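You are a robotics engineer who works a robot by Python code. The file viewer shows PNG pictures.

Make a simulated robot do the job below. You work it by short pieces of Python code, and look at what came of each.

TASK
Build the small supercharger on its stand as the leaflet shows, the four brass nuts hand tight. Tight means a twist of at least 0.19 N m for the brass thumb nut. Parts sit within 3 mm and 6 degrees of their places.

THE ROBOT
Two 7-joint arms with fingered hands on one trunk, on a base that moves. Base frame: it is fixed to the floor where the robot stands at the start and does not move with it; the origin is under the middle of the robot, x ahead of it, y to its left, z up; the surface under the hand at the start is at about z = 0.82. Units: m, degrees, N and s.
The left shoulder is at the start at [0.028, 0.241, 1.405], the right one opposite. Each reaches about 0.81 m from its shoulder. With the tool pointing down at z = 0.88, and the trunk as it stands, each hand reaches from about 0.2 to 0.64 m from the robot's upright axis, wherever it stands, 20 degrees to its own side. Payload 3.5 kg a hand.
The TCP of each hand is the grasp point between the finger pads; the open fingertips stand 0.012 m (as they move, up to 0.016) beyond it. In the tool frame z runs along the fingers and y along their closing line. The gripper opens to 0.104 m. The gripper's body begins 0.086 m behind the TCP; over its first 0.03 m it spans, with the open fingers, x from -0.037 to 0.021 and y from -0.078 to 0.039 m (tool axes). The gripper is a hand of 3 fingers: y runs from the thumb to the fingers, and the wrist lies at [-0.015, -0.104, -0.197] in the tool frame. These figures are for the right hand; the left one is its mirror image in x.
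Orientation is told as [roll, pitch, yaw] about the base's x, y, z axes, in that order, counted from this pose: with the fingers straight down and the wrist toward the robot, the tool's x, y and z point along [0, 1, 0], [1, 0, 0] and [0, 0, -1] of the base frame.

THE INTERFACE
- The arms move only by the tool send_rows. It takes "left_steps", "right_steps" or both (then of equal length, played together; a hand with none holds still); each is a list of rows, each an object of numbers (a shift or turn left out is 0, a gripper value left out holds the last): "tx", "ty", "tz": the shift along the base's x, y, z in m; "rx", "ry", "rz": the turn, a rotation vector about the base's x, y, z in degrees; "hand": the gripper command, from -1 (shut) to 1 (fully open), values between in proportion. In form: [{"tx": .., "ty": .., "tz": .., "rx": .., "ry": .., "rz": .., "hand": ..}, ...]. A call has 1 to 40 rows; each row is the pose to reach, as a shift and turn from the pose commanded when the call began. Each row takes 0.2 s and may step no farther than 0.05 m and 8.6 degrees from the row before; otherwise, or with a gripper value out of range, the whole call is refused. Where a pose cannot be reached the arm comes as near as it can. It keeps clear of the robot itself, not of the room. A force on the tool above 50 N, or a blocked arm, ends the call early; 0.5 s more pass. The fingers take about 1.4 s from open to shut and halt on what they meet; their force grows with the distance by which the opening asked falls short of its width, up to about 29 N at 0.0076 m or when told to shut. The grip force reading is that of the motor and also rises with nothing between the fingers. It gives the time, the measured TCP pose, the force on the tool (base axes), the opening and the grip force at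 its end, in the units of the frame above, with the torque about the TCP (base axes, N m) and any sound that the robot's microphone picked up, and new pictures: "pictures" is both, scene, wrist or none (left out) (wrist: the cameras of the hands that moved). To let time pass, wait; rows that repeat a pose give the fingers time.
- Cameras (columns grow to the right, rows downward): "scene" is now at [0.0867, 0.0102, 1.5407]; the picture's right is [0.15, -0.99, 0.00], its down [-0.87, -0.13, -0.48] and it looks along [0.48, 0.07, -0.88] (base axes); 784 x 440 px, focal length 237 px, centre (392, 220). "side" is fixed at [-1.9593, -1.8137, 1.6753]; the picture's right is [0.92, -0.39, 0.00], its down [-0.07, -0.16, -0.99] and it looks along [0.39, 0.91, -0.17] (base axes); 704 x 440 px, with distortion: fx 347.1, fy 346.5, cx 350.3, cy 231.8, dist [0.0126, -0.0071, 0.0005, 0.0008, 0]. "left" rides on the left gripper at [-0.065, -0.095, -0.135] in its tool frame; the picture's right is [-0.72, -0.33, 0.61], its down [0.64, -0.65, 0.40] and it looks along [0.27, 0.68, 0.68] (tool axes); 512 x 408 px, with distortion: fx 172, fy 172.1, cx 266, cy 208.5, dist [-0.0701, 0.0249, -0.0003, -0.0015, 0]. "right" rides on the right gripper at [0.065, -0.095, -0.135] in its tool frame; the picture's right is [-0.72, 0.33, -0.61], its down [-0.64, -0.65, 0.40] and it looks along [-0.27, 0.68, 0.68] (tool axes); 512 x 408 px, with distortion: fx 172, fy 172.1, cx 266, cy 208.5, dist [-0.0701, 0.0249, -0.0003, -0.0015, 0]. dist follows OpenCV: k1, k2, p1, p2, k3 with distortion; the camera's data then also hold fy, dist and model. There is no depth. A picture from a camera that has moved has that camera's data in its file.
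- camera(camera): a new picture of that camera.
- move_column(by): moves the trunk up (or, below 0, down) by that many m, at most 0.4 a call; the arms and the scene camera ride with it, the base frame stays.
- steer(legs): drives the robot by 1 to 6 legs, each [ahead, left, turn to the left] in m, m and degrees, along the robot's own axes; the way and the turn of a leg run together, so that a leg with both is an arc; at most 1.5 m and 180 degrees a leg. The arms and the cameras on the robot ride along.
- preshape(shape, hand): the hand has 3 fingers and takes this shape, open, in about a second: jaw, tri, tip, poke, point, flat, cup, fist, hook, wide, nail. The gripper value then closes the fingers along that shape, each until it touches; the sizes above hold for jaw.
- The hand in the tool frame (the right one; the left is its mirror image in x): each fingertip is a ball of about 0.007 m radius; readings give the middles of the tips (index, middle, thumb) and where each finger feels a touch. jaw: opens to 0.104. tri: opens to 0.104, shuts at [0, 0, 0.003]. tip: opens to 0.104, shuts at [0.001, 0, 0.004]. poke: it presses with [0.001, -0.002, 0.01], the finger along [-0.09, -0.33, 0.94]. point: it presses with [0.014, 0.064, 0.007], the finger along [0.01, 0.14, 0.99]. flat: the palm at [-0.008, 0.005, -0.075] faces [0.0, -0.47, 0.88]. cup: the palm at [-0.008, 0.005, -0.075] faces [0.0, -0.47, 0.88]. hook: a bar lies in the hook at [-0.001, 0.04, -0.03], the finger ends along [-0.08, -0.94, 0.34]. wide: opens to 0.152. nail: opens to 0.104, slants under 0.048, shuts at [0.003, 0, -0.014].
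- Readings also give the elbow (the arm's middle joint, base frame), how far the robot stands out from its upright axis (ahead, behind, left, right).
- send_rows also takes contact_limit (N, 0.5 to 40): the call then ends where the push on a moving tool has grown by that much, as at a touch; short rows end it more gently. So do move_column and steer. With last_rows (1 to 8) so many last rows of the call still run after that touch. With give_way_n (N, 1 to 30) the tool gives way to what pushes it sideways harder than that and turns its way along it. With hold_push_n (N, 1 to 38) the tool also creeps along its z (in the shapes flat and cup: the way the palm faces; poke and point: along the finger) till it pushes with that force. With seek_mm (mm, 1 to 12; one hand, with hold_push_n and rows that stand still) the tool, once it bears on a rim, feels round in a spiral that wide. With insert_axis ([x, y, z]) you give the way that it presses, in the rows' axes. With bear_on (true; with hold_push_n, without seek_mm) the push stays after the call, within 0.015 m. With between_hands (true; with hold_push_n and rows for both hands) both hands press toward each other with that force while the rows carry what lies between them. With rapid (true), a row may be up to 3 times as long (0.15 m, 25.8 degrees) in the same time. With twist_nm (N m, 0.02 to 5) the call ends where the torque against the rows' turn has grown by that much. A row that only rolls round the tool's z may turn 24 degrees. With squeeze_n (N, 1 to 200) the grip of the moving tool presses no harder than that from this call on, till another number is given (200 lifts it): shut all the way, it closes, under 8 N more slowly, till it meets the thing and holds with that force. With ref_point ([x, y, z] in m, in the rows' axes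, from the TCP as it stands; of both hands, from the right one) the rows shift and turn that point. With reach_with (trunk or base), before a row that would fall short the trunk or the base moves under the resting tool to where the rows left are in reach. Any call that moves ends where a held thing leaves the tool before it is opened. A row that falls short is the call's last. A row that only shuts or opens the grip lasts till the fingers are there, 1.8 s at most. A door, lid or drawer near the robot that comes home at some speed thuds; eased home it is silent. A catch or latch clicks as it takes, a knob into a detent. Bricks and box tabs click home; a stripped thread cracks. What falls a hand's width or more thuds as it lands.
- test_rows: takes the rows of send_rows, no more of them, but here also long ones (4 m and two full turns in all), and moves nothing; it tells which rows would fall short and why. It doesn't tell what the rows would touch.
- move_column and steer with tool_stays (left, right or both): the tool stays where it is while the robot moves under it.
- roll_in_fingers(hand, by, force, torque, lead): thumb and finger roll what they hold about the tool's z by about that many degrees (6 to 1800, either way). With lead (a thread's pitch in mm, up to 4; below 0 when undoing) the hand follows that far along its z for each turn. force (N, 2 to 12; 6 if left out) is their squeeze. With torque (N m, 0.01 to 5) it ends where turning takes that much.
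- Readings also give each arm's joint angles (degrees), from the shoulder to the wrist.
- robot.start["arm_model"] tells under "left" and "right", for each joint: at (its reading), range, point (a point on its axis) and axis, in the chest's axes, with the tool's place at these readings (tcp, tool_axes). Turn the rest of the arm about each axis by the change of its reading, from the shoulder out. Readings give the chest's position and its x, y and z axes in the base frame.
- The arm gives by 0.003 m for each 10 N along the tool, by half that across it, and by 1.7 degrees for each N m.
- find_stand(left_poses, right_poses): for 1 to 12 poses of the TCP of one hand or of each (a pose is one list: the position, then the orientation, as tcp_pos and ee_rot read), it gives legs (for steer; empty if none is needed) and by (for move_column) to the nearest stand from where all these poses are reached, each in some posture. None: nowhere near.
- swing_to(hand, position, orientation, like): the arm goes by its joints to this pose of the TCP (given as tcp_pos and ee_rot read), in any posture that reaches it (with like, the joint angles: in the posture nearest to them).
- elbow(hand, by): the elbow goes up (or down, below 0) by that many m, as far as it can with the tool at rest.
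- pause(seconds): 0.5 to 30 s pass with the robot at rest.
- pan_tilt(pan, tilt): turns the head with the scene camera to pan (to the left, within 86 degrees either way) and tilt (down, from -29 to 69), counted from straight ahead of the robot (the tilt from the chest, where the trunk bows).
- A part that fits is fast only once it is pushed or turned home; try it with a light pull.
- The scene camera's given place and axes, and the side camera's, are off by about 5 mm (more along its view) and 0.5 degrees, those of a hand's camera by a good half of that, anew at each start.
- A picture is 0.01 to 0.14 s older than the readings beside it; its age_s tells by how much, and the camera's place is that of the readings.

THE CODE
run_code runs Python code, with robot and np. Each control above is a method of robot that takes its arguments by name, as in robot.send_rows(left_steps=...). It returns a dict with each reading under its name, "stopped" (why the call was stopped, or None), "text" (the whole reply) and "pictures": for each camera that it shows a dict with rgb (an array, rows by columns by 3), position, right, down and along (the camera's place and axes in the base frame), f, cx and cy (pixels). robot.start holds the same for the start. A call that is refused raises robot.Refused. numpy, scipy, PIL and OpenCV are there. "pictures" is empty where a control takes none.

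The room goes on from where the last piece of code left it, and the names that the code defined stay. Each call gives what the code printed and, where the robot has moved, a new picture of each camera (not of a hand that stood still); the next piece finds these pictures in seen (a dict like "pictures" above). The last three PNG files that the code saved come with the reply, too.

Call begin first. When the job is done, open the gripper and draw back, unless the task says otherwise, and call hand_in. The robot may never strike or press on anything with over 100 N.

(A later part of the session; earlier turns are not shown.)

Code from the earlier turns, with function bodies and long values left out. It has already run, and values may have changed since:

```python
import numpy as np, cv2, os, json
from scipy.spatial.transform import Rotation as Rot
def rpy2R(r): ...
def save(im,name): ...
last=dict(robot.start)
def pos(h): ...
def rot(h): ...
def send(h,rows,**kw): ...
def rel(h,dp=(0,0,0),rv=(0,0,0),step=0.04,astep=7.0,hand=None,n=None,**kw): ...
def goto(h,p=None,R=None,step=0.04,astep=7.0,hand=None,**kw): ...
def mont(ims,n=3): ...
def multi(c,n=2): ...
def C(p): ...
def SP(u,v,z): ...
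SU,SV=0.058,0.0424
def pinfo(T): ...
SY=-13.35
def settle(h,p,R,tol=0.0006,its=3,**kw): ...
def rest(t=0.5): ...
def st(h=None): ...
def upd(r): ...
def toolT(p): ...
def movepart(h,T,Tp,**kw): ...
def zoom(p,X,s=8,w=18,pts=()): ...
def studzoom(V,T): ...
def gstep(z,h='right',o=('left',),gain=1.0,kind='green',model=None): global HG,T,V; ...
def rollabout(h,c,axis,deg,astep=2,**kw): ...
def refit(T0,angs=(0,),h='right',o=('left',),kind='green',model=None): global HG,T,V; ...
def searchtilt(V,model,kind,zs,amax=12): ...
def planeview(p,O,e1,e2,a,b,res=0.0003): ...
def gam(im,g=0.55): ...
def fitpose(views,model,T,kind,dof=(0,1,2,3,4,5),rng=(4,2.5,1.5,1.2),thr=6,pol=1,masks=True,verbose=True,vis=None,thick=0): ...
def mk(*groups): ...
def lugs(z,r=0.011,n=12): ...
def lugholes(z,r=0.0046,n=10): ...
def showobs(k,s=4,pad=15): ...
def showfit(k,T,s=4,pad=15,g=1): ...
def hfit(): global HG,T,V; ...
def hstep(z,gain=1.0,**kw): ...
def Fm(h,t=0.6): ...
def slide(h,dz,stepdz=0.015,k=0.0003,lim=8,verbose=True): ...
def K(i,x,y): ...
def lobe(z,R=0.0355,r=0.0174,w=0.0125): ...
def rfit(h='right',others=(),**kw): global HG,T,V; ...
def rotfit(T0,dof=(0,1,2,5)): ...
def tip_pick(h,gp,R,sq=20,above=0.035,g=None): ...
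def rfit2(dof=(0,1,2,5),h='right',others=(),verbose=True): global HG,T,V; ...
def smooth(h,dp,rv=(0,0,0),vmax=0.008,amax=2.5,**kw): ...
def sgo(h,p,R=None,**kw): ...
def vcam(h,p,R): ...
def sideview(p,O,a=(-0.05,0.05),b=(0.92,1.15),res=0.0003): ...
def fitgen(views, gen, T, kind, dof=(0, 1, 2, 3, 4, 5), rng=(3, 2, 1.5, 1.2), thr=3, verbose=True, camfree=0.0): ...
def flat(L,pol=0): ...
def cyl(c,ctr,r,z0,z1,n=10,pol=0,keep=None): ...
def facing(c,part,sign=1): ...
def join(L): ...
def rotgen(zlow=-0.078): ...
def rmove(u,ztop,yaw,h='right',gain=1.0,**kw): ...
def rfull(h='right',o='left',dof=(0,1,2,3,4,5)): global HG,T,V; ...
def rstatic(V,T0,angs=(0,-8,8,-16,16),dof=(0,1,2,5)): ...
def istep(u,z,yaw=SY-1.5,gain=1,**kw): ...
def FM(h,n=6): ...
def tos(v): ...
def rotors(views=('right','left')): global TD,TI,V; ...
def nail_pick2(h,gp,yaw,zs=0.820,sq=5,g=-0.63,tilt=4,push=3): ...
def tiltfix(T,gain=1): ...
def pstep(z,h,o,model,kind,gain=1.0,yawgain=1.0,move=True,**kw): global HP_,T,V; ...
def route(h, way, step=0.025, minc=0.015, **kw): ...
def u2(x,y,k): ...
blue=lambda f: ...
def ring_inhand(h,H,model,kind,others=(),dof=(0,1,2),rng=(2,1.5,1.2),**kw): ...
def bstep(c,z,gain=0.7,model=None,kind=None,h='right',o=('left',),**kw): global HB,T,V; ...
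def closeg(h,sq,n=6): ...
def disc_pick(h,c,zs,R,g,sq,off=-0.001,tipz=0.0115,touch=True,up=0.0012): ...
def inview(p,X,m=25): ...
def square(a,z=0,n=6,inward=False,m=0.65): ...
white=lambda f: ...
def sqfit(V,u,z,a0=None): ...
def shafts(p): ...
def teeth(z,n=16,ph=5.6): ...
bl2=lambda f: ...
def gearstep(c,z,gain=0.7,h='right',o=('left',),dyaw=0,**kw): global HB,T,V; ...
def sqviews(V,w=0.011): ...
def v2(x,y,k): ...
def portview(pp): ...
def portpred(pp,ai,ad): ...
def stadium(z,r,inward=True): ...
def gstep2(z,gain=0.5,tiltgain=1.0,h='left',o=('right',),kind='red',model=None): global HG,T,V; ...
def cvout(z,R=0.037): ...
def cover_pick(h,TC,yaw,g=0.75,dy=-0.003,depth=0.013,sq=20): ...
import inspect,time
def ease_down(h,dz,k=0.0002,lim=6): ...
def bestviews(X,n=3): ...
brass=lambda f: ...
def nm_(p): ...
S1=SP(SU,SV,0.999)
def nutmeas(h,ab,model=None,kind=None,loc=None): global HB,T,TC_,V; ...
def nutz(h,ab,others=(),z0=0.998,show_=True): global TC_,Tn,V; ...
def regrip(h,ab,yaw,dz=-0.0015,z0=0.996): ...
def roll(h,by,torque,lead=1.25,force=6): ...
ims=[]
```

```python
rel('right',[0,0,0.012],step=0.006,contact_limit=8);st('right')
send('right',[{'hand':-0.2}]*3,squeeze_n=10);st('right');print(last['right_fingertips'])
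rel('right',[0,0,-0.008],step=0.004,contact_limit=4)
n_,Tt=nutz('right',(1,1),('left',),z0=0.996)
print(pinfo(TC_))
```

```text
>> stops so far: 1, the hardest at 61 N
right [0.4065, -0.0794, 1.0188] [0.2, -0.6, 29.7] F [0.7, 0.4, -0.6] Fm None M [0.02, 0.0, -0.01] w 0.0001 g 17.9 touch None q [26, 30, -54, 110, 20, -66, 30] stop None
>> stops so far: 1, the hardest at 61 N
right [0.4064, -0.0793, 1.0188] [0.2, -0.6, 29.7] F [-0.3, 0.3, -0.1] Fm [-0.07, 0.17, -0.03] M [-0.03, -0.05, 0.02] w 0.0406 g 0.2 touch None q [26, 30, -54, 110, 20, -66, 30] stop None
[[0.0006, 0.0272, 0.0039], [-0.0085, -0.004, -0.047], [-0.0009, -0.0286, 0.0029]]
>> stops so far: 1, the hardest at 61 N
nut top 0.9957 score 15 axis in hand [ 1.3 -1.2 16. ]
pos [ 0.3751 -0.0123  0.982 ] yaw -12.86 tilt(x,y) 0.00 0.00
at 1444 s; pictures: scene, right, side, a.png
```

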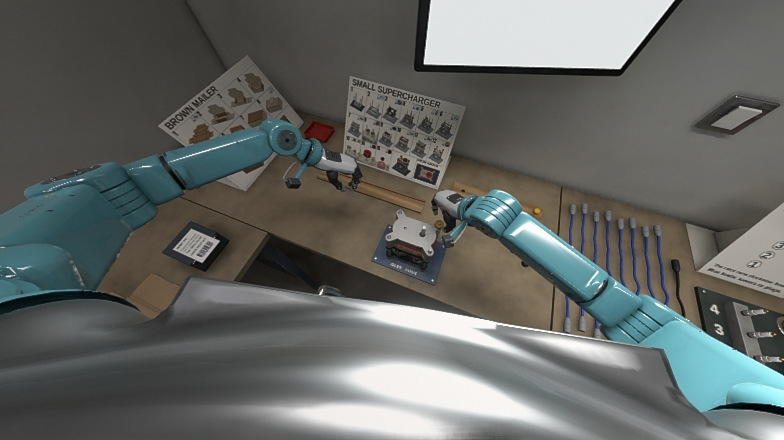

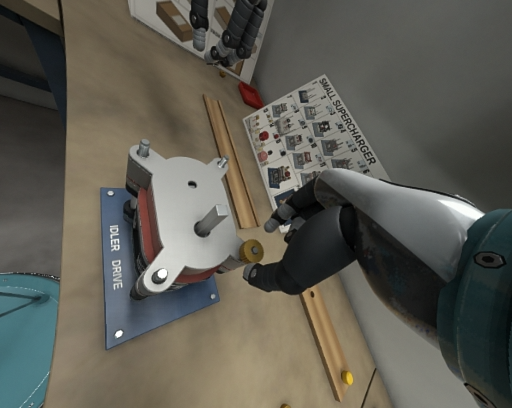

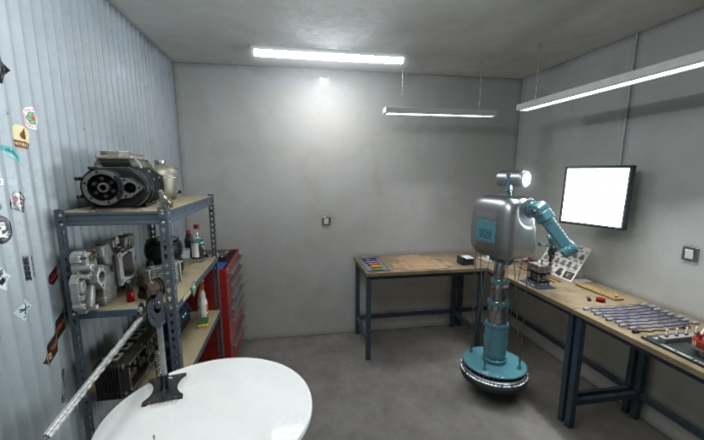

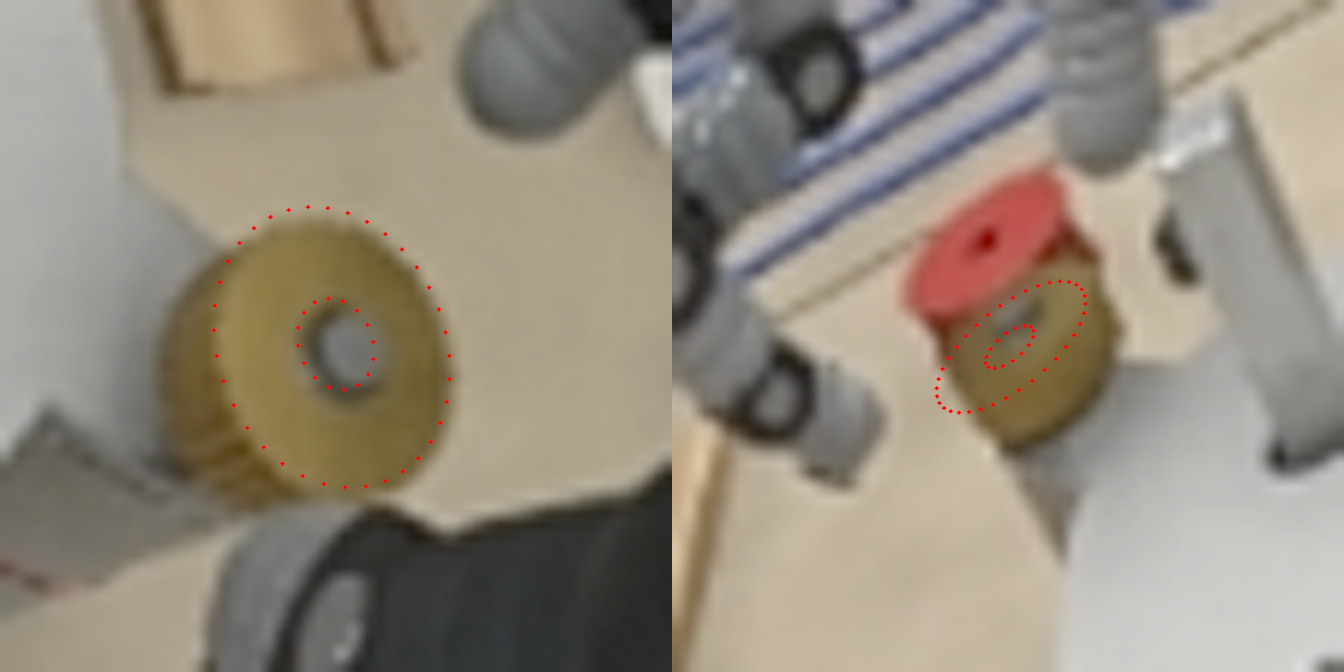

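```python
goto('right',np.r_[S1[:2]+[0.012,-0.02],1.05],[0,0,30],step=0.015)
upd(robot.preshape(shape='jaw',hand='right'));send('right',[{'hand':-0.2}]*2);print(last['right_fingertips'],last['right_width'])
goto('right',np.r_[S1[:2],1.012],[0,0,30],step=0.015)
def regrip(h,ab,yaw,z=0.994,off=0.0003,z0=0.996,fit=True):
    n_,Tt=nutz(h,ab,z0=z0,show_=False)
    R=rpy2R([0,0,yaw]);sx=1 if h=='right' else -1
    for i in range(5):
        Tt=toolT(multi(h,1))
        e=np.r_[n_[:2],z]-R[:,0]*off*sx-Tt[:3,3];er=Rot.from_matrix(R@Tt[:3,:3].T).as_rotvec(degrees=True)
        if np.linalg.norm(e)<0.0007 or i==4: break
        rel(h,e*(0.9 if i==0 else 0.6),er*0.7,step=0.004,contact_limit=5)
        if last['stopped']: break
    print('regrip err',(e*1000).round(1));st(h)
regrip('right',(1,1),30,z=0.9935,off=-0.001)
n_,Tt=nutz('right',(1,1),('left',),z0=0.996)
```

```text
>> stops so far: 1, the hardest at 61 N
>> stops so far: 1, the hardest at 61 N
>> stops so far: 1, the hardest at 61 N
[[0.0055, 0.0268, 0.0036], [-0.0114, 0.0266, 0.0048], [0.0001, -0.0276, 0.0033]] 0.04
>> stops so far: 1, the hardest at 61 N
goto err [-0.003  -0.0005 -0.0014] [-0.   0.2  0. ]
nut top 0.9964 score 21 axis in hand [ 0.6 -2.  17.5]
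>> stops so far: 1, the hardest at 61 N
>> stops so far: 1, the hardest at 61 N
regrip err [0.1 0.6 0.1]
right [0.4019, -0.0782, 0.9932] [0.1, 0.2, 30.0] F [0.1, 0.3, -0.4] Fm None M [0.01, -0.04, -0.02] w 0.0407 g 0.0 touch None q [24, 29, -55, 106, 19, -63, 29] stop None
nut top 0.9967 score 16 axis in hand [-0.3  0.4 -3.3]
at 1451 s; pictures: scene, right, side, a.png
```

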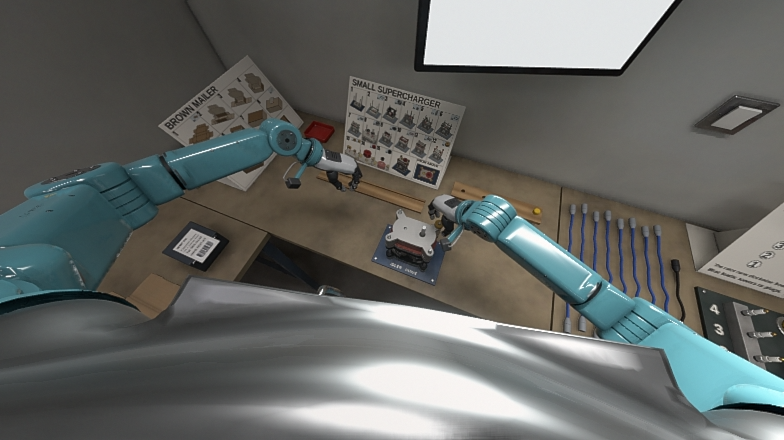

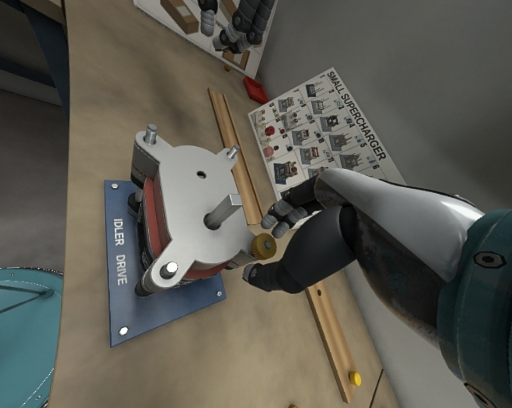

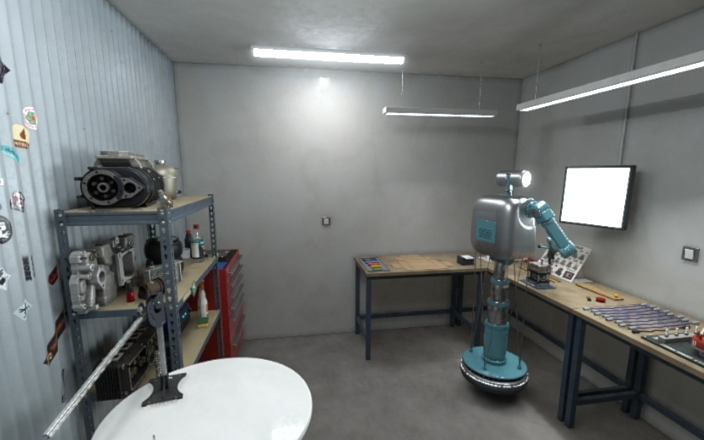

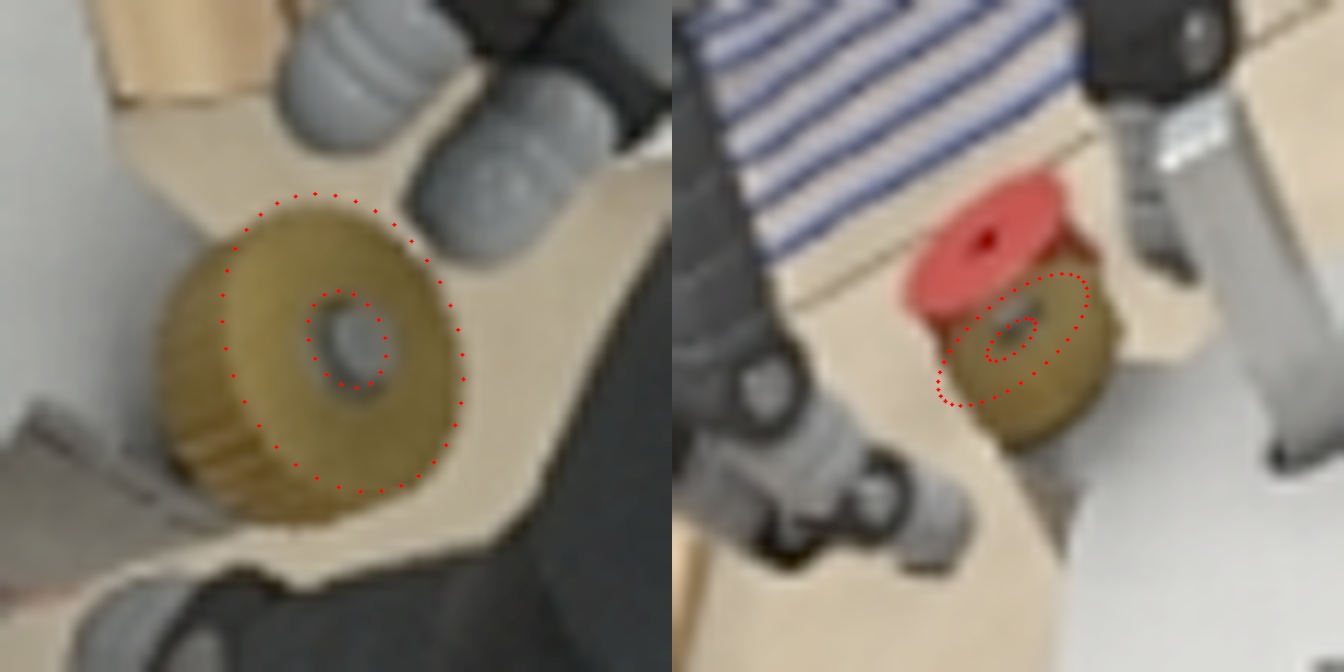

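```python
src=inspect.getsource(upd);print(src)
import builtins,io,contextlib
_upd=upd
def upd(r):
    b=io.StringIO()
    with contextlib.redirect_stdout(b): out=_upd(r)
    s=b.getvalue().replace('stops so far: 1, the hardest at 61 N','').strip()
    if s not in('>>',''): print(s)
    return out
def gw(w): return (w+0.0016)/0.052-1
for w in (0.029,0.025,0.0215):
    send('right',[{'hand':gw(w)}]*3,squeeze_n=14);st('right');print(w,last['right_fingertips'])
    if abs(last['right_wrist_force'][2])>4: break
```

```text
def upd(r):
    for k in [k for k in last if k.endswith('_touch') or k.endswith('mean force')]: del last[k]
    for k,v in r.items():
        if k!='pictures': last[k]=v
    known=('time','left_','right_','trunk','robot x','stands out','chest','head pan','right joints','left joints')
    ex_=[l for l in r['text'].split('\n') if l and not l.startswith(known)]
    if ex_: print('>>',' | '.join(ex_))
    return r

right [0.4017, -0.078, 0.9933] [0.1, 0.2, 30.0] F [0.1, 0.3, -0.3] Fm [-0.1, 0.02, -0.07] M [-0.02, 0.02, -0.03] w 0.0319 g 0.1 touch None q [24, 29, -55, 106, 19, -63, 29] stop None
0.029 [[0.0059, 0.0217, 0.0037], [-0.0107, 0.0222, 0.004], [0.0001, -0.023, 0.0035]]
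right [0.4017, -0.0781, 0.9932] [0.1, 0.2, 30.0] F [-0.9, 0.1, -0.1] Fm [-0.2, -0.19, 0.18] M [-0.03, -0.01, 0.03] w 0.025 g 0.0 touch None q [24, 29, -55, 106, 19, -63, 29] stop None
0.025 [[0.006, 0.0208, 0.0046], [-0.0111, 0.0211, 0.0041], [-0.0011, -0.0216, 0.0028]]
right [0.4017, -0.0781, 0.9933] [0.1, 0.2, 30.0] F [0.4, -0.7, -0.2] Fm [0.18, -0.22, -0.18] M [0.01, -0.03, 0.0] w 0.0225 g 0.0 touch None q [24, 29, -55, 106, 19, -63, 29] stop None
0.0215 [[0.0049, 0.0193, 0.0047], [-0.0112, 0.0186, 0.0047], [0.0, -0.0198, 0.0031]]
at 1454 s; pictures: scene, right, side
```

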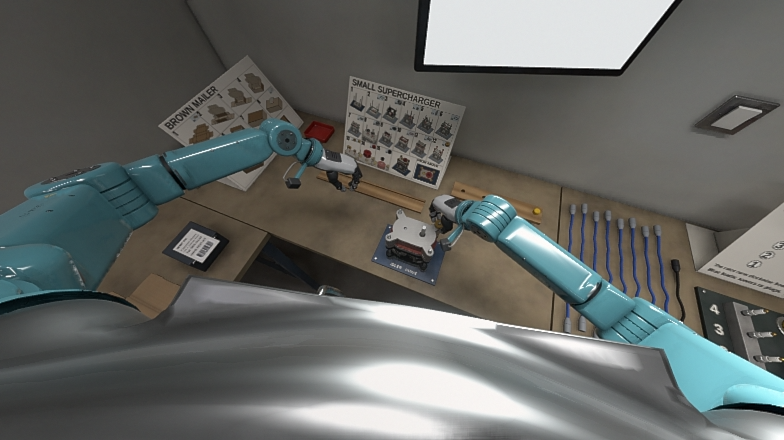

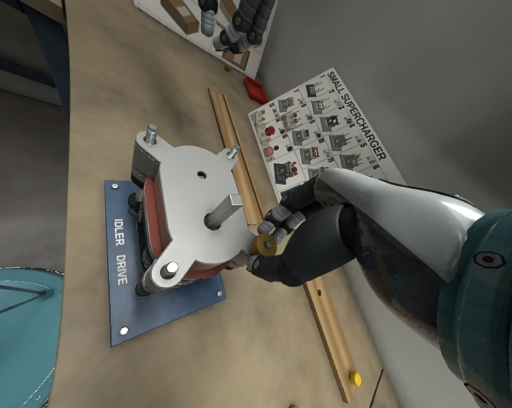

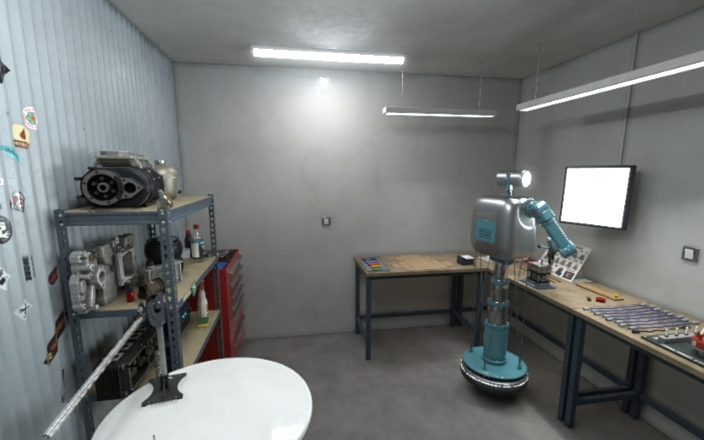

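```python
for w in (0.0182,0.015):
    send('right',[{'hand':gw(w)}]*4,squeeze_n=14);st('right');print(w,last['right_fingertips'])
    if abs(last['right_wrist_force'][2])>4 or abs(last['right_mean force'][2])>3: break
send('right',[{}]*2);st('right');print(last['right_fingertips'])
```

```text
right [0.401, -0.0764, 0.9984] [0.4, 0.0, 30.4] F [-7.2, -1.0, 14.9] Fm [-3.5, 0.27, 5.59] M [0.25, 0.05, 0.1] w 0.0208 g 4.1 touch [None, None, [-0.0011, -0.0111, 0.0021]] q [24, 29, -55, 107, 19, -63, 29] stop None
0.0182 [[0.007, 0.0135, 0.003], [-0.0111, 0.0152, 0.0033], [-0.001, -0.0148, 0.0017]]
right [0.4016, -0.078, 0.9941] [0.2, 0.2, 30.1] F [-0.5, -0.5, 1.6] Fm [-2.47, 1.18, 5.0] M [-0.07, -0.02, -0.01] w 0.0182 g 1.1 touch None q [24, 29, -55, 107, 19, -63, 29] stop None
[[0.0062, 0.0173, 0.0042], [-0.01, 0.0166, 0.0027], [-0.0004, -0.018, 0.0044]]
at 1456 s; pictures: scene, right, side
```

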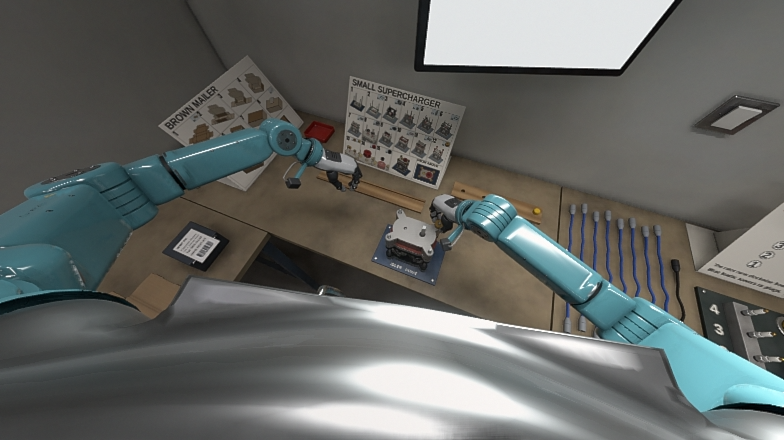

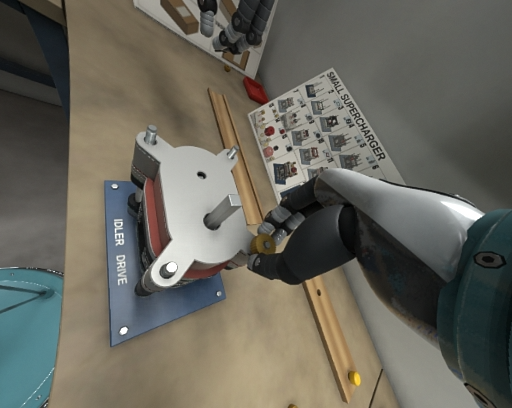

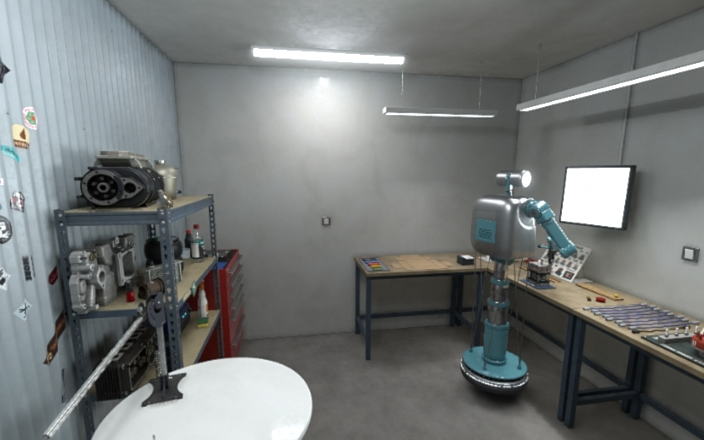

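```python
send('right',[{'hand':gw(0.034)}]*3);st('right')
regrip('right',(1,1),30,z=0.9945,off=0.0)
yt=rot('right')[:,1]
rel('right',yt*0.004,step=0.002);st('right')
for i in range(6):
    rel('right',yt*0.0008,step=0.001);F=Fm('right',0.5);st('right');print('   Ftool',(rot('right').T@F).round(1),last['right_fingertips'][2])
    if np.linalg.norm(F)>6: break
rel('right',-yt*0.006,step=0.003);st('right')
```

```text
right [0.4015, -0.078, 0.994] [0.2, 0.2, 30.1] F [0.1, -0.1, 0.6] Fm [-0.14, 0.23, 0.69] M [0.02, 0.01, -0.01] w 0.0338 g 0.1 touch None q [24, 29, -55, 107, 19, -63, 29] stop None
nut top 0.9967 score 19 axis in hand [-0.3  0.9 -2.2]
regrip err [-0.   0.3  0.5]
right [0.4022, -0.0784, 0.9943] [0.0, -0.3, 30.0] F [0.5, 0.3, 0.5] Fm None M [0.0, -0.05, -0.02] w 0.0338 g 0.0 touch None q [24, 29, -55, 106, 18, -62, 29] stop None
right [0.4049, -0.0762, 0.9934] [0.0, -0.3, 30.0] F [0.2, 0.2, 0.0] Fm None M [-0.02, -0.03, 0.0] w 0.0338 g 0.0 touch None q [24, 28, -55, 106, 18, -62, 29] stop None
right [0.4059, -0.0758, 0.9932] [0.0, -0.3, 30.0] F [0.0, 0.0, -1.4] Fm [-0.31, 0.1, -0.2] M [0.01, 0.01, 0.02] w 0.0338 g 0.0 touch None q [24, 28, -55, 106, 18, -62, 29] stop None
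   Ftool [ 0.2 -0.2  0.2] [-0.0006, -0.0241, 0.0032]
right [0.4074, -0.075, 0.9931] [0.0, -0.3, 30.0] F [-0.5, -0.8, 1.0] Fm [-0.11, -0.03, 0.42] M [0.03, 0.02, 0.0] w 0.034 g 0.0 touch None q [24, 28, -55, 106, 18, -62, 29] stop None
   Ftool [ 0.  -0.1 -0.4] [-0.0005, -0.0258, 0.0033]
right [0.4082, -0.0757, 0.9947] [0.0, -0.3, 30.0] F [-0.6, -0.8, 0.7] Fm [-0.29, -0.23, 0.15] M [-0.03, 0.01, -0.04] w 0.0344 g 0.2 touch None q [25, 28, -55, 105, 18, -62, 29] stop None
   Ftool [-0.1 -0.4 -0.2] [-0.0005, -0.0258, 0.0033]
right [0.4087, -0.0736, 0.9947] [0.0, -0.3, 30.0] F [-1.5, -1.3, 2.0] Fm [-0.61, -0.27, 0.45] M [-0.02, 0.05, 0.0] w 0.0346 g 0.0 touch None q [25, 28, -55, 105, 18, -62, 29] stop None
   Ftool [ 0.1 -0.7 -0.5] [-0.0005, -0.0267, 0.0028]
right [0.409, -0.0737, 0.994] [0.0, -0.3, 30.0] F [-1.6, -0.6, 1.8] Fm [-1.19, -0.43, 1.45] M [-0.04, 0.06, -0.02] w 0.0351 g 0.1 touch None q [25, 28, -55, 105, 18, -62, 29] stop None
   Ftool [ 0.2 -1.2 -1.5] [-0.0005, -0.0267, 0.0028]
right [0.4101, -0.0729, 0.9951] [0.0, -0.3, 30.0] F [-2.5, -1.3, 1.9] Fm [-1.5, -0.6, 1.22] M [-0.04, 0.08, 0.01] w 0.0351 g 0.2 touch None q [25, 28, -55, 105, 18, -62, 29] stop None
   Ftool [ 0.2 -1.6 -1.2] [-0.0005, -0.0267, 0.0028]
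right [0.4056, -0.0758, 0.995] [0.0, -0.4, 30.0] F [0.7, 0.8, -1.3] Fm None M [-0.05, -0.01, 0.02] w 0.0341 g 0.0 touch None q [24, 28, -55, 106, 18, -62, 29] stop None
at 1467 s; pictures: scene, right, side
```

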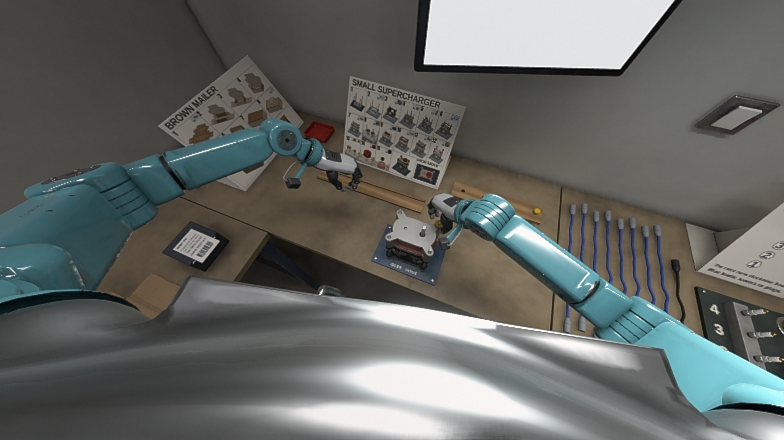

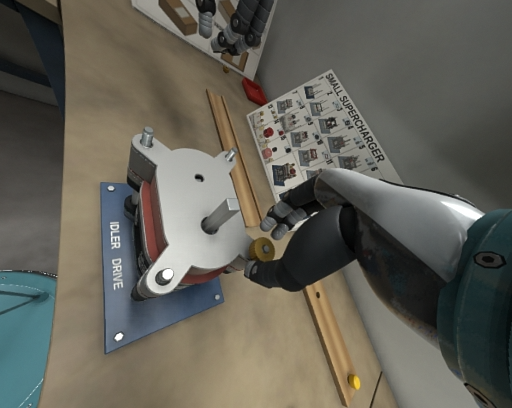

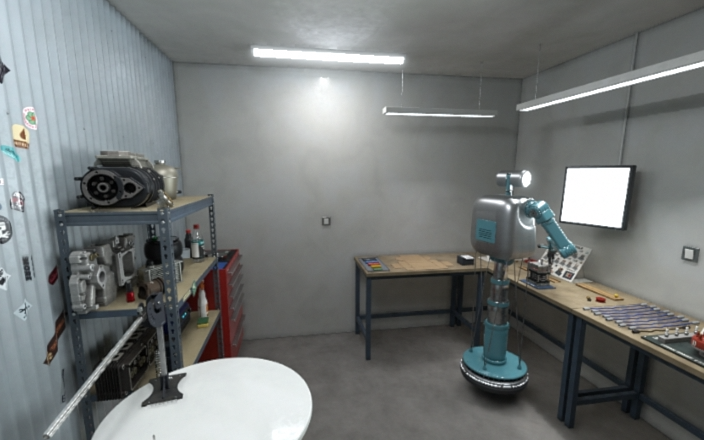

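```python
S2=SP(SU,-SV,0.999)
goto('right',np.r_[S1[:2]+[0.004,-0.004],1.035],[0,0,30],step=0.012)
ok=route('right',[(np.r_[S1[:2]+[0.0,-0.03],1.045],[0,0,10]),(np.r_[S2[:2]+[0.0,-0.02],1.045],[0,0,-30]),(np.r_[S2[:2],1.02],[0,0,-30])],step=0.02,minc=0.005)
send('right',[{'hand':gw(0.022)}]*3)
settle('right',np.r_[S2[:2],1.015],[0,0,-30],tol=0.001)
rel('right',[0,0,-0.018],step=0.004,contact_limit=4);st('right')
yt=rot('right')[:,1]
rel('right',yt*0.007,step=0.002);st('right')
for i in range(7):
    rel('right',yt*0.001,step=0.001);F=Fm('right',0.5);print('   Ftool',(rot('right').T@F).round(1),last['right_fingertips'][2],last.get('right_touch'),pos('right'))
    if np.linalg.norm(F)>4: break
rel('right',-yt*0.008,step=0.003);st('right')
```

```text
worst (0.03, 'studs', 0, array([ 0.319, -0.059,  1.02 ]))
goto err [0.0008 0.003  0.0003] [ 0.1 -0.2  0.1]
right [0.3202, -0.0588, 0.9988] [-0.2, -0.1, -30.3] F [0.5, -0.3, -0.5] Fm None M [0.0, 0.0, 0.01] w 0.0256 g 0.0 touch None q [10, 8, -58, 110, -27, -106, 81] stop None
right [0.3247, -0.0618, 0.998] [-0.2, 0.0, -30.3] F [-0.4, -0.5, 1.1] Fm None M [0.02, 0.01, 0.01] w 0.0256 g 0.0 touch None q [10, 8, -58, 110, -26, -105, 80] stop None
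   Ftool [-0.1 -0.2 -0.2] [-0.0003, -0.0204, 0.0024] None [ 0.3274 -0.0627  0.9965]
   Ftool [-0.3  0.2  0.3] [-0.0003, -0.0204, 0.0024] None [ 0.3274 -0.0627  0.9965]
   Ftool [ 0.1 -0.5 -0. ] [0.0003, -0.0209, 0.003] [None, None, [0.0005, -0.0131, 0.0023]] [ 0.3289 -0.0637  0.9987]
   Ftool [ 0.2 -1.3  0.5] [0.0006, -0.0192, 0.0034] [None, None, [-0.0003, -0.0138, 0.0026]] [ 0.3277 -0.0632  0.9979]
   Ftool [ 0.5 -2.1  0.2] [-0.0001, -0.0214, 0.0031] [None, None, [-0.0002, -0.0135, 0.0032]] [ 0.3283 -0.0635  0.998 ]
   Ftool [ 0.4 -3.8 -0.2] [-0.0001, -0.0214, 0.0031] [None, None, [0.0003, -0.0156, 0.0035]] [ 0.3286 -0.0649  0.9972]
   Ftool [ 0.  -5.1 -1.2] [-0.0001, -0.0214, 0.0031] [None, None, [-0.0001, -0.0155, 0.0039]] [ 0.3289 -0.0646  0.9974]
right [0.3234, -0.0617, 0.9959] [-0.2, -0.1, -30.3] F [-1.5, 0.8, 0.4] Fm None M [0.01, 0.04, -0.02] w 0.0234 g 0.0 touch [None, None, [0.0009, -0.0075, 0.0023]] q [10, 8, -58, 110, -26, -105, 80] stop None
at 1485 s; pictures: scene, right, side
```

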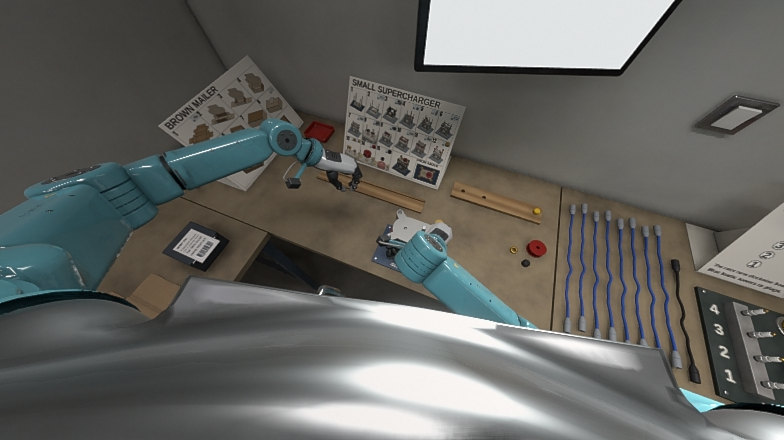

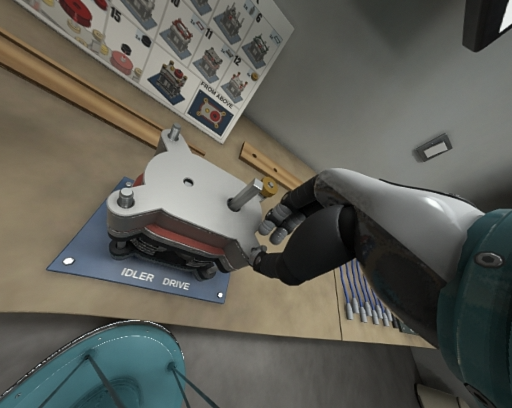

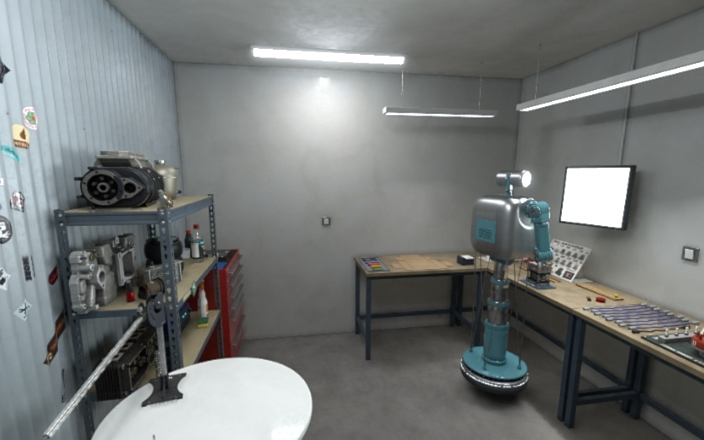

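```python
send('right',[{'hand':gw(0.035)}]*2);rel('right',[0,0,0.05],step=0.01,contact_limit=5)
send('right',[{'hand':0.85}]*3)
ok=route('right',[(SP(0.0,-0.02,1.05),[0,0,SY]),(SP(-0.005,0,1.03),[0,0,SY])],step=0.02,minc=0.0)
settle('right',SP(-0.005,0,1.01),[0,0,SY],tol=0.001)
rel('right',[0,0,-0.032],step=0.005,contact_limit=4);st('right')
yt=rot('right')[:,1]
rel('right',yt*0.007,step=0.002,contact_limit=4);st('right')
for i in range(9):
    rel('right',yt*0.001,step=0.001);F=Fm('right',0.5);print('   Ftool',(rot('right').T@F).round(1),last['right_fingertips'][2],last.get('right_touch'),pos('right'))
    if np.linalg.norm(F)>3: break
rel('right',-yt*0.011,step=0.003);st('right')
rel('right',[0,0,0.03],step=0.008,contact_limit=5);st('right')
```

```text
worst (0.028, 'drive', 0, array([ 0.375, -0.007,  1.03 ]))
right [0.3741, -0.0078, 0.9785] [0.2, -0.3, -13.2] F [0.7, 0.8, 0.2] Fm None M [-0.02, -0.03, -0.01] w 0.0962 g 0.1 touch None q [18, 4, -59, 96, -19, -89, 71] stop None
right [0.3806, -0.0076, 0.9781] [0.2, -0.3, -13.3] F [0.3, 0.5, -0.3] Fm None M [0.01, 0.03, 0.05] w 0.0962 g 0.1 touch None q [18, 4, -59, 96, -18, -89, 71] stop None
   Ftool [ 0.1 -0.1  0.3] [-0.0002, -0.0558, 0.0029] None [ 0.3804 -0.008   0.9772]
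   Ftool [ 0.1 -0.2 -0.2] [-0.0002, -0.0558, 0.0029] None [ 0.3828 -0.0079  0.977 ]
   Ftool [-0.  -0.1 -0.2] [-0.0002, -0.0558, 0.0029] None [ 0.3827 -0.0079  0.977 ]
   Ftool [ 0.  -0.7 -0.5] [-0.0002, -0.0558, 0.0029] None [ 0.3841 -0.0077  0.9769]
   Ftool [ 0.4 -1.1 -1.1] [0.0002, -0.0575, 0.0018] None [ 0.3852 -0.0084  0.9786]
   Ftool [ 0.2 -0.9 -2. ] [0.0009, -0.0579, 0.0023] None [ 0.3874 -0.0084  0.9785]
   Ftool [ 0.1 -1.3 -2.3] [0.0009, -0.0579, 0.0023] None [ 0.3872 -0.0087  0.9786]
   Ftool [ 0.1 -1.2 -2.4] [-0.0001, -0.059, 0.002] None [ 0.3887 -0.0087  0.9797]
   Ftool [-0.  -1.8 -3.2] [-0.0001, -0.059, 0.002] None [ 0.3904 -0.0089  0.9781]
right [0.3798, -0.0059, 0.9783] [-0.2, -0.2, -13.1] F [-0.9, -0.3, -0.3] Fm None M [0.0, 0.01, -0.02] w 0.0963 g 0.0 touch None q [19, 4, -60, 95, -18, -89, 71] stop None
right [0.3793, -0.008, 1.0067] [-0.2, -0.1, -13.1] F [0.0, -0.3, -0.5] Fm None M [-0.01, -0.01, 0.01] w 0.0963 g 0.1 touch None q [20, 4, -58, 100, -17, -94, 69] stop None
at 1509 s; pictures: scene, right, side
```

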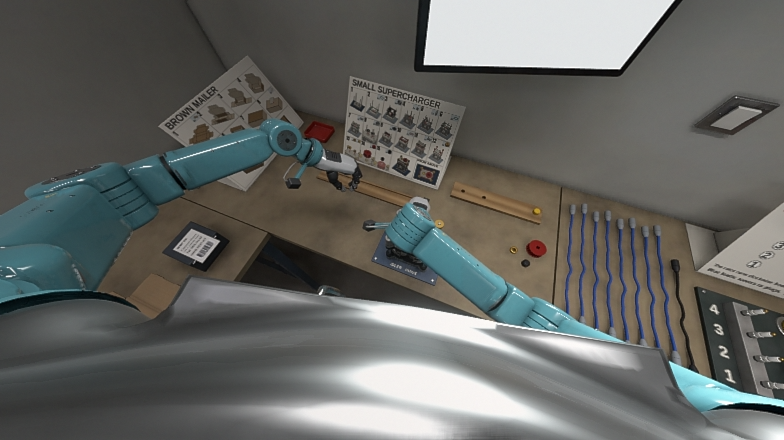

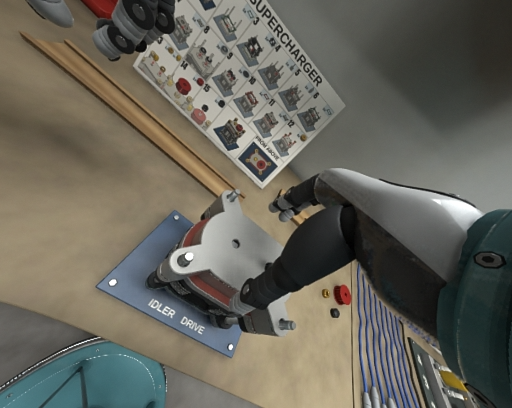

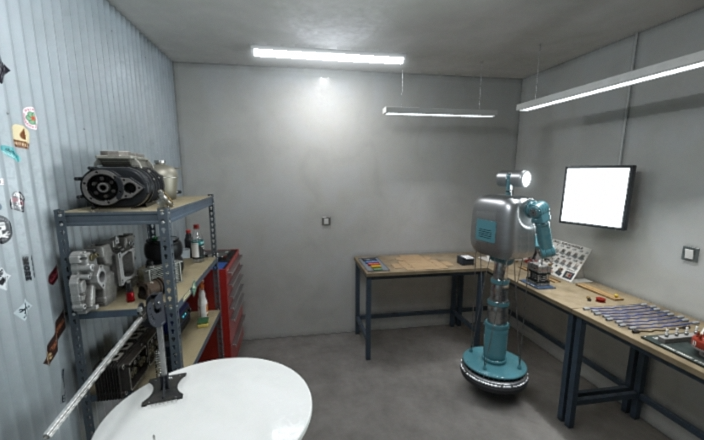

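```python
rel('right',[0,0,0.045],step=0.012,contact_limit=5)
send('right',[{'hand':gw(0.035)}]*2)
ok=route('right',[(np.r_[S1[:2],1.055],[0,0,30]),(np.r_[S1[:2],1.02],[0,0,30])],step=0.02,minc=0.0)
n_,Tt=nutz('right',(1,1),z0=0.996,show_=False)
send('right',[{'hand':gw(0.009)}]*4)
ft=np.mean([ (send('right',[{'tz':0.0002*(-1)**i}]),last['right_fingertips'])[1] for i in range(6)],0);print(ft.round(4),last['right_width'])
def ccent(ft):
    A=2*(ft[1:,:2]-ft[0,:2]);b=(ft[1:,:2]**2).sum(1)-(ft[0,:2]**2).sum();c=np.linalg.solve(A,b);return c,np.linalg.norm(ft[0,:2]-c)
cc,Rr_=ccent(ft);print(cc,Rr_)
def over(h,n_,yaw,z,cc,its=5):
    R=rpy2R([0,0,yaw])
    for i in range(its):
        Tt=toolT(multi(h,1))
        e=np.r_[n_[:2],z]-R[:,:2]@cc-Tt[:3,3];er=Rot.from_matrix(R@Tt[:3,:3].T).as_rotvec(degrees=True)
        if np.linalg.norm(e)<0.0007 or i==its-1: break
        rel(h,e*(0.9 if i==0 else 0.6),er*0.7,step=0.004,contact_limit=5)
        if last['stopped']: break
    print('over err',(e*1000).round(1));st(h)
over('right',n_,30,1.011,cc)
send('right',[{}]*8,hold_push_n=5);st('right');print(last['right_fingertips'])
```

```text
worst (0.03, 'studs', 0, array([ 0.402, -0.079,  1.02 ]))
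nut top 0.9959 score 24 axis in hand [-1.   0.4 23.5]
[[ 0.0062  0.0118  0.0043]
 [-0.0109  0.0119  0.0045]
 [-0.0003 -0.0138  0.003 ]] 0.011
[-0.0024  0.0004] 0.014320132729629727
over err [-0.1 -0.2 -0.2]
right [0.4019, -0.0767, 1.011] [0.0, -0.1, 29.9] F [1.1, -0.1, 1.1] Fm None M [-0.01, 0.02, -0.05] w 0.011 g 0.1 touch None q [24, 29, -53, 109, 19, -66, 29] stop None
right [0.4012, -0.0773, 1.0094] [-0.4, 0.2, 29.9] F [0.0, 0.7, 2.6] Fm [-0.62, -0.23, 4.11] M [-0.05, 0.03, -0.02] w 0.0114 g 0.1 touch None q [24, 28, -54, 109, 18, -66, 29] stop None
[[0.0062, 0.0118, 0.0043], [-0.011, 0.0132, 0.004], [-0.0005, -0.0149, 0.0036]]
at 1522 s; pictures: scene, right, side
```

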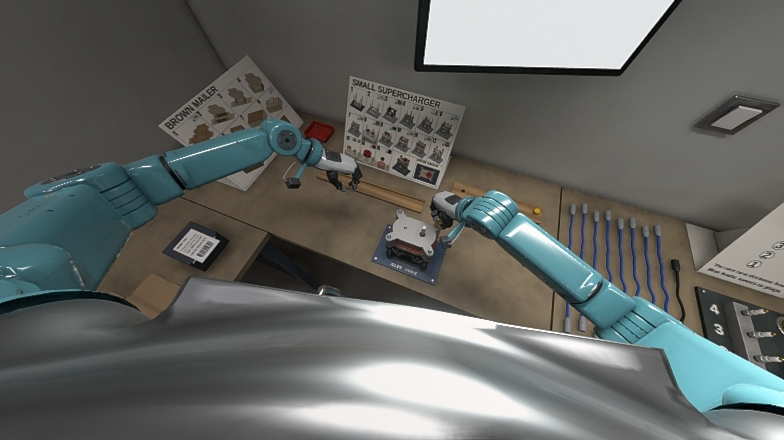

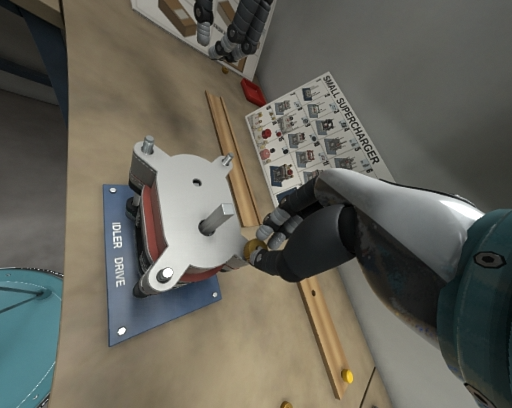

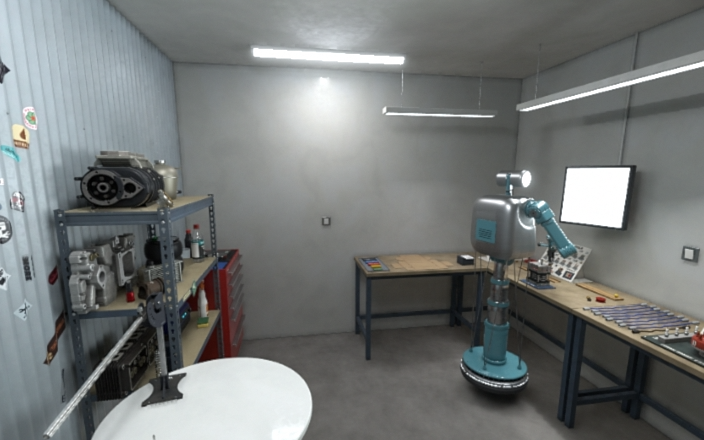

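```python
for i in range(3):
    send('right',[{}]*4,hold_push_n=14);st('right');print(last['right_fingertips'])
p=multi('right',1);pl=multi('left',1)
save(mont([gam(zoom(C(v),S1,s=12,w=28),0.7) for v in (p,pl)],2),'a.png')
rel('right',[0,0,0.008],step=0.004);st('right')
```

```text
right [0.4024, -0.0755, 1.0049] [-0.3, 0.1, 29.9] F [-1.0, 1.7, 7.7] Fm [-2.24, -0.1, 10.62] M [-0.15, 0.12, -0.01] w 0.0123 g 0.1 touch None q [24, 28, -54, 108, 18, -65, 29] stop None
[[0.0062, 0.0118, 0.0043], [-0.011, 0.0132, 0.004], [-0.0005, -0.0149, 0.0036]]
right [0.402, -0.0756, 1.0049] [-0.3, 0.1, 29.9] F [-1.6, 0.4, 7.8] Fm [-2.41, -0.29, 12.9] M [-0.13, 0.12, 0.0] w 0.0123 g 0.0 touch None q [24, 28, -54, 108, 18, -66, 29] stop None
[[0.0062, 0.0118, 0.0043], [-0.011, 0.0132, 0.004], [-0.0005, -0.0149, 0.0036]]
right [0.4021, -0.0756, 1.0049] [-0.3, 0.1, 29.9] F [-0.5, 1.1, 7.6] Fm [-2.41, -0.41, 13.18] M [-0.17, 0.14, -0.02] w 0.0123 g 0.1 touch None q [24, 28, -54, 108, 18, -66, 29] stop None
[[0.0062, 0.0118, 0.0043], [-0.011, 0.0132, 0.004], [-0.0005, -0.0149, 0.0036]]
right [0.4033, -0.0776, 1.0099] [-0.4, 0.3, 30.0] F [-0.5, 0.1, 0.5] Fm None M [0.03, 0.0, -0.02] w 0.0115 g 0.0 touch None q [24, 28, -53, 109, 19, -66, 29] stop None
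at 1526 s; pictures: scene, side, a.png
```

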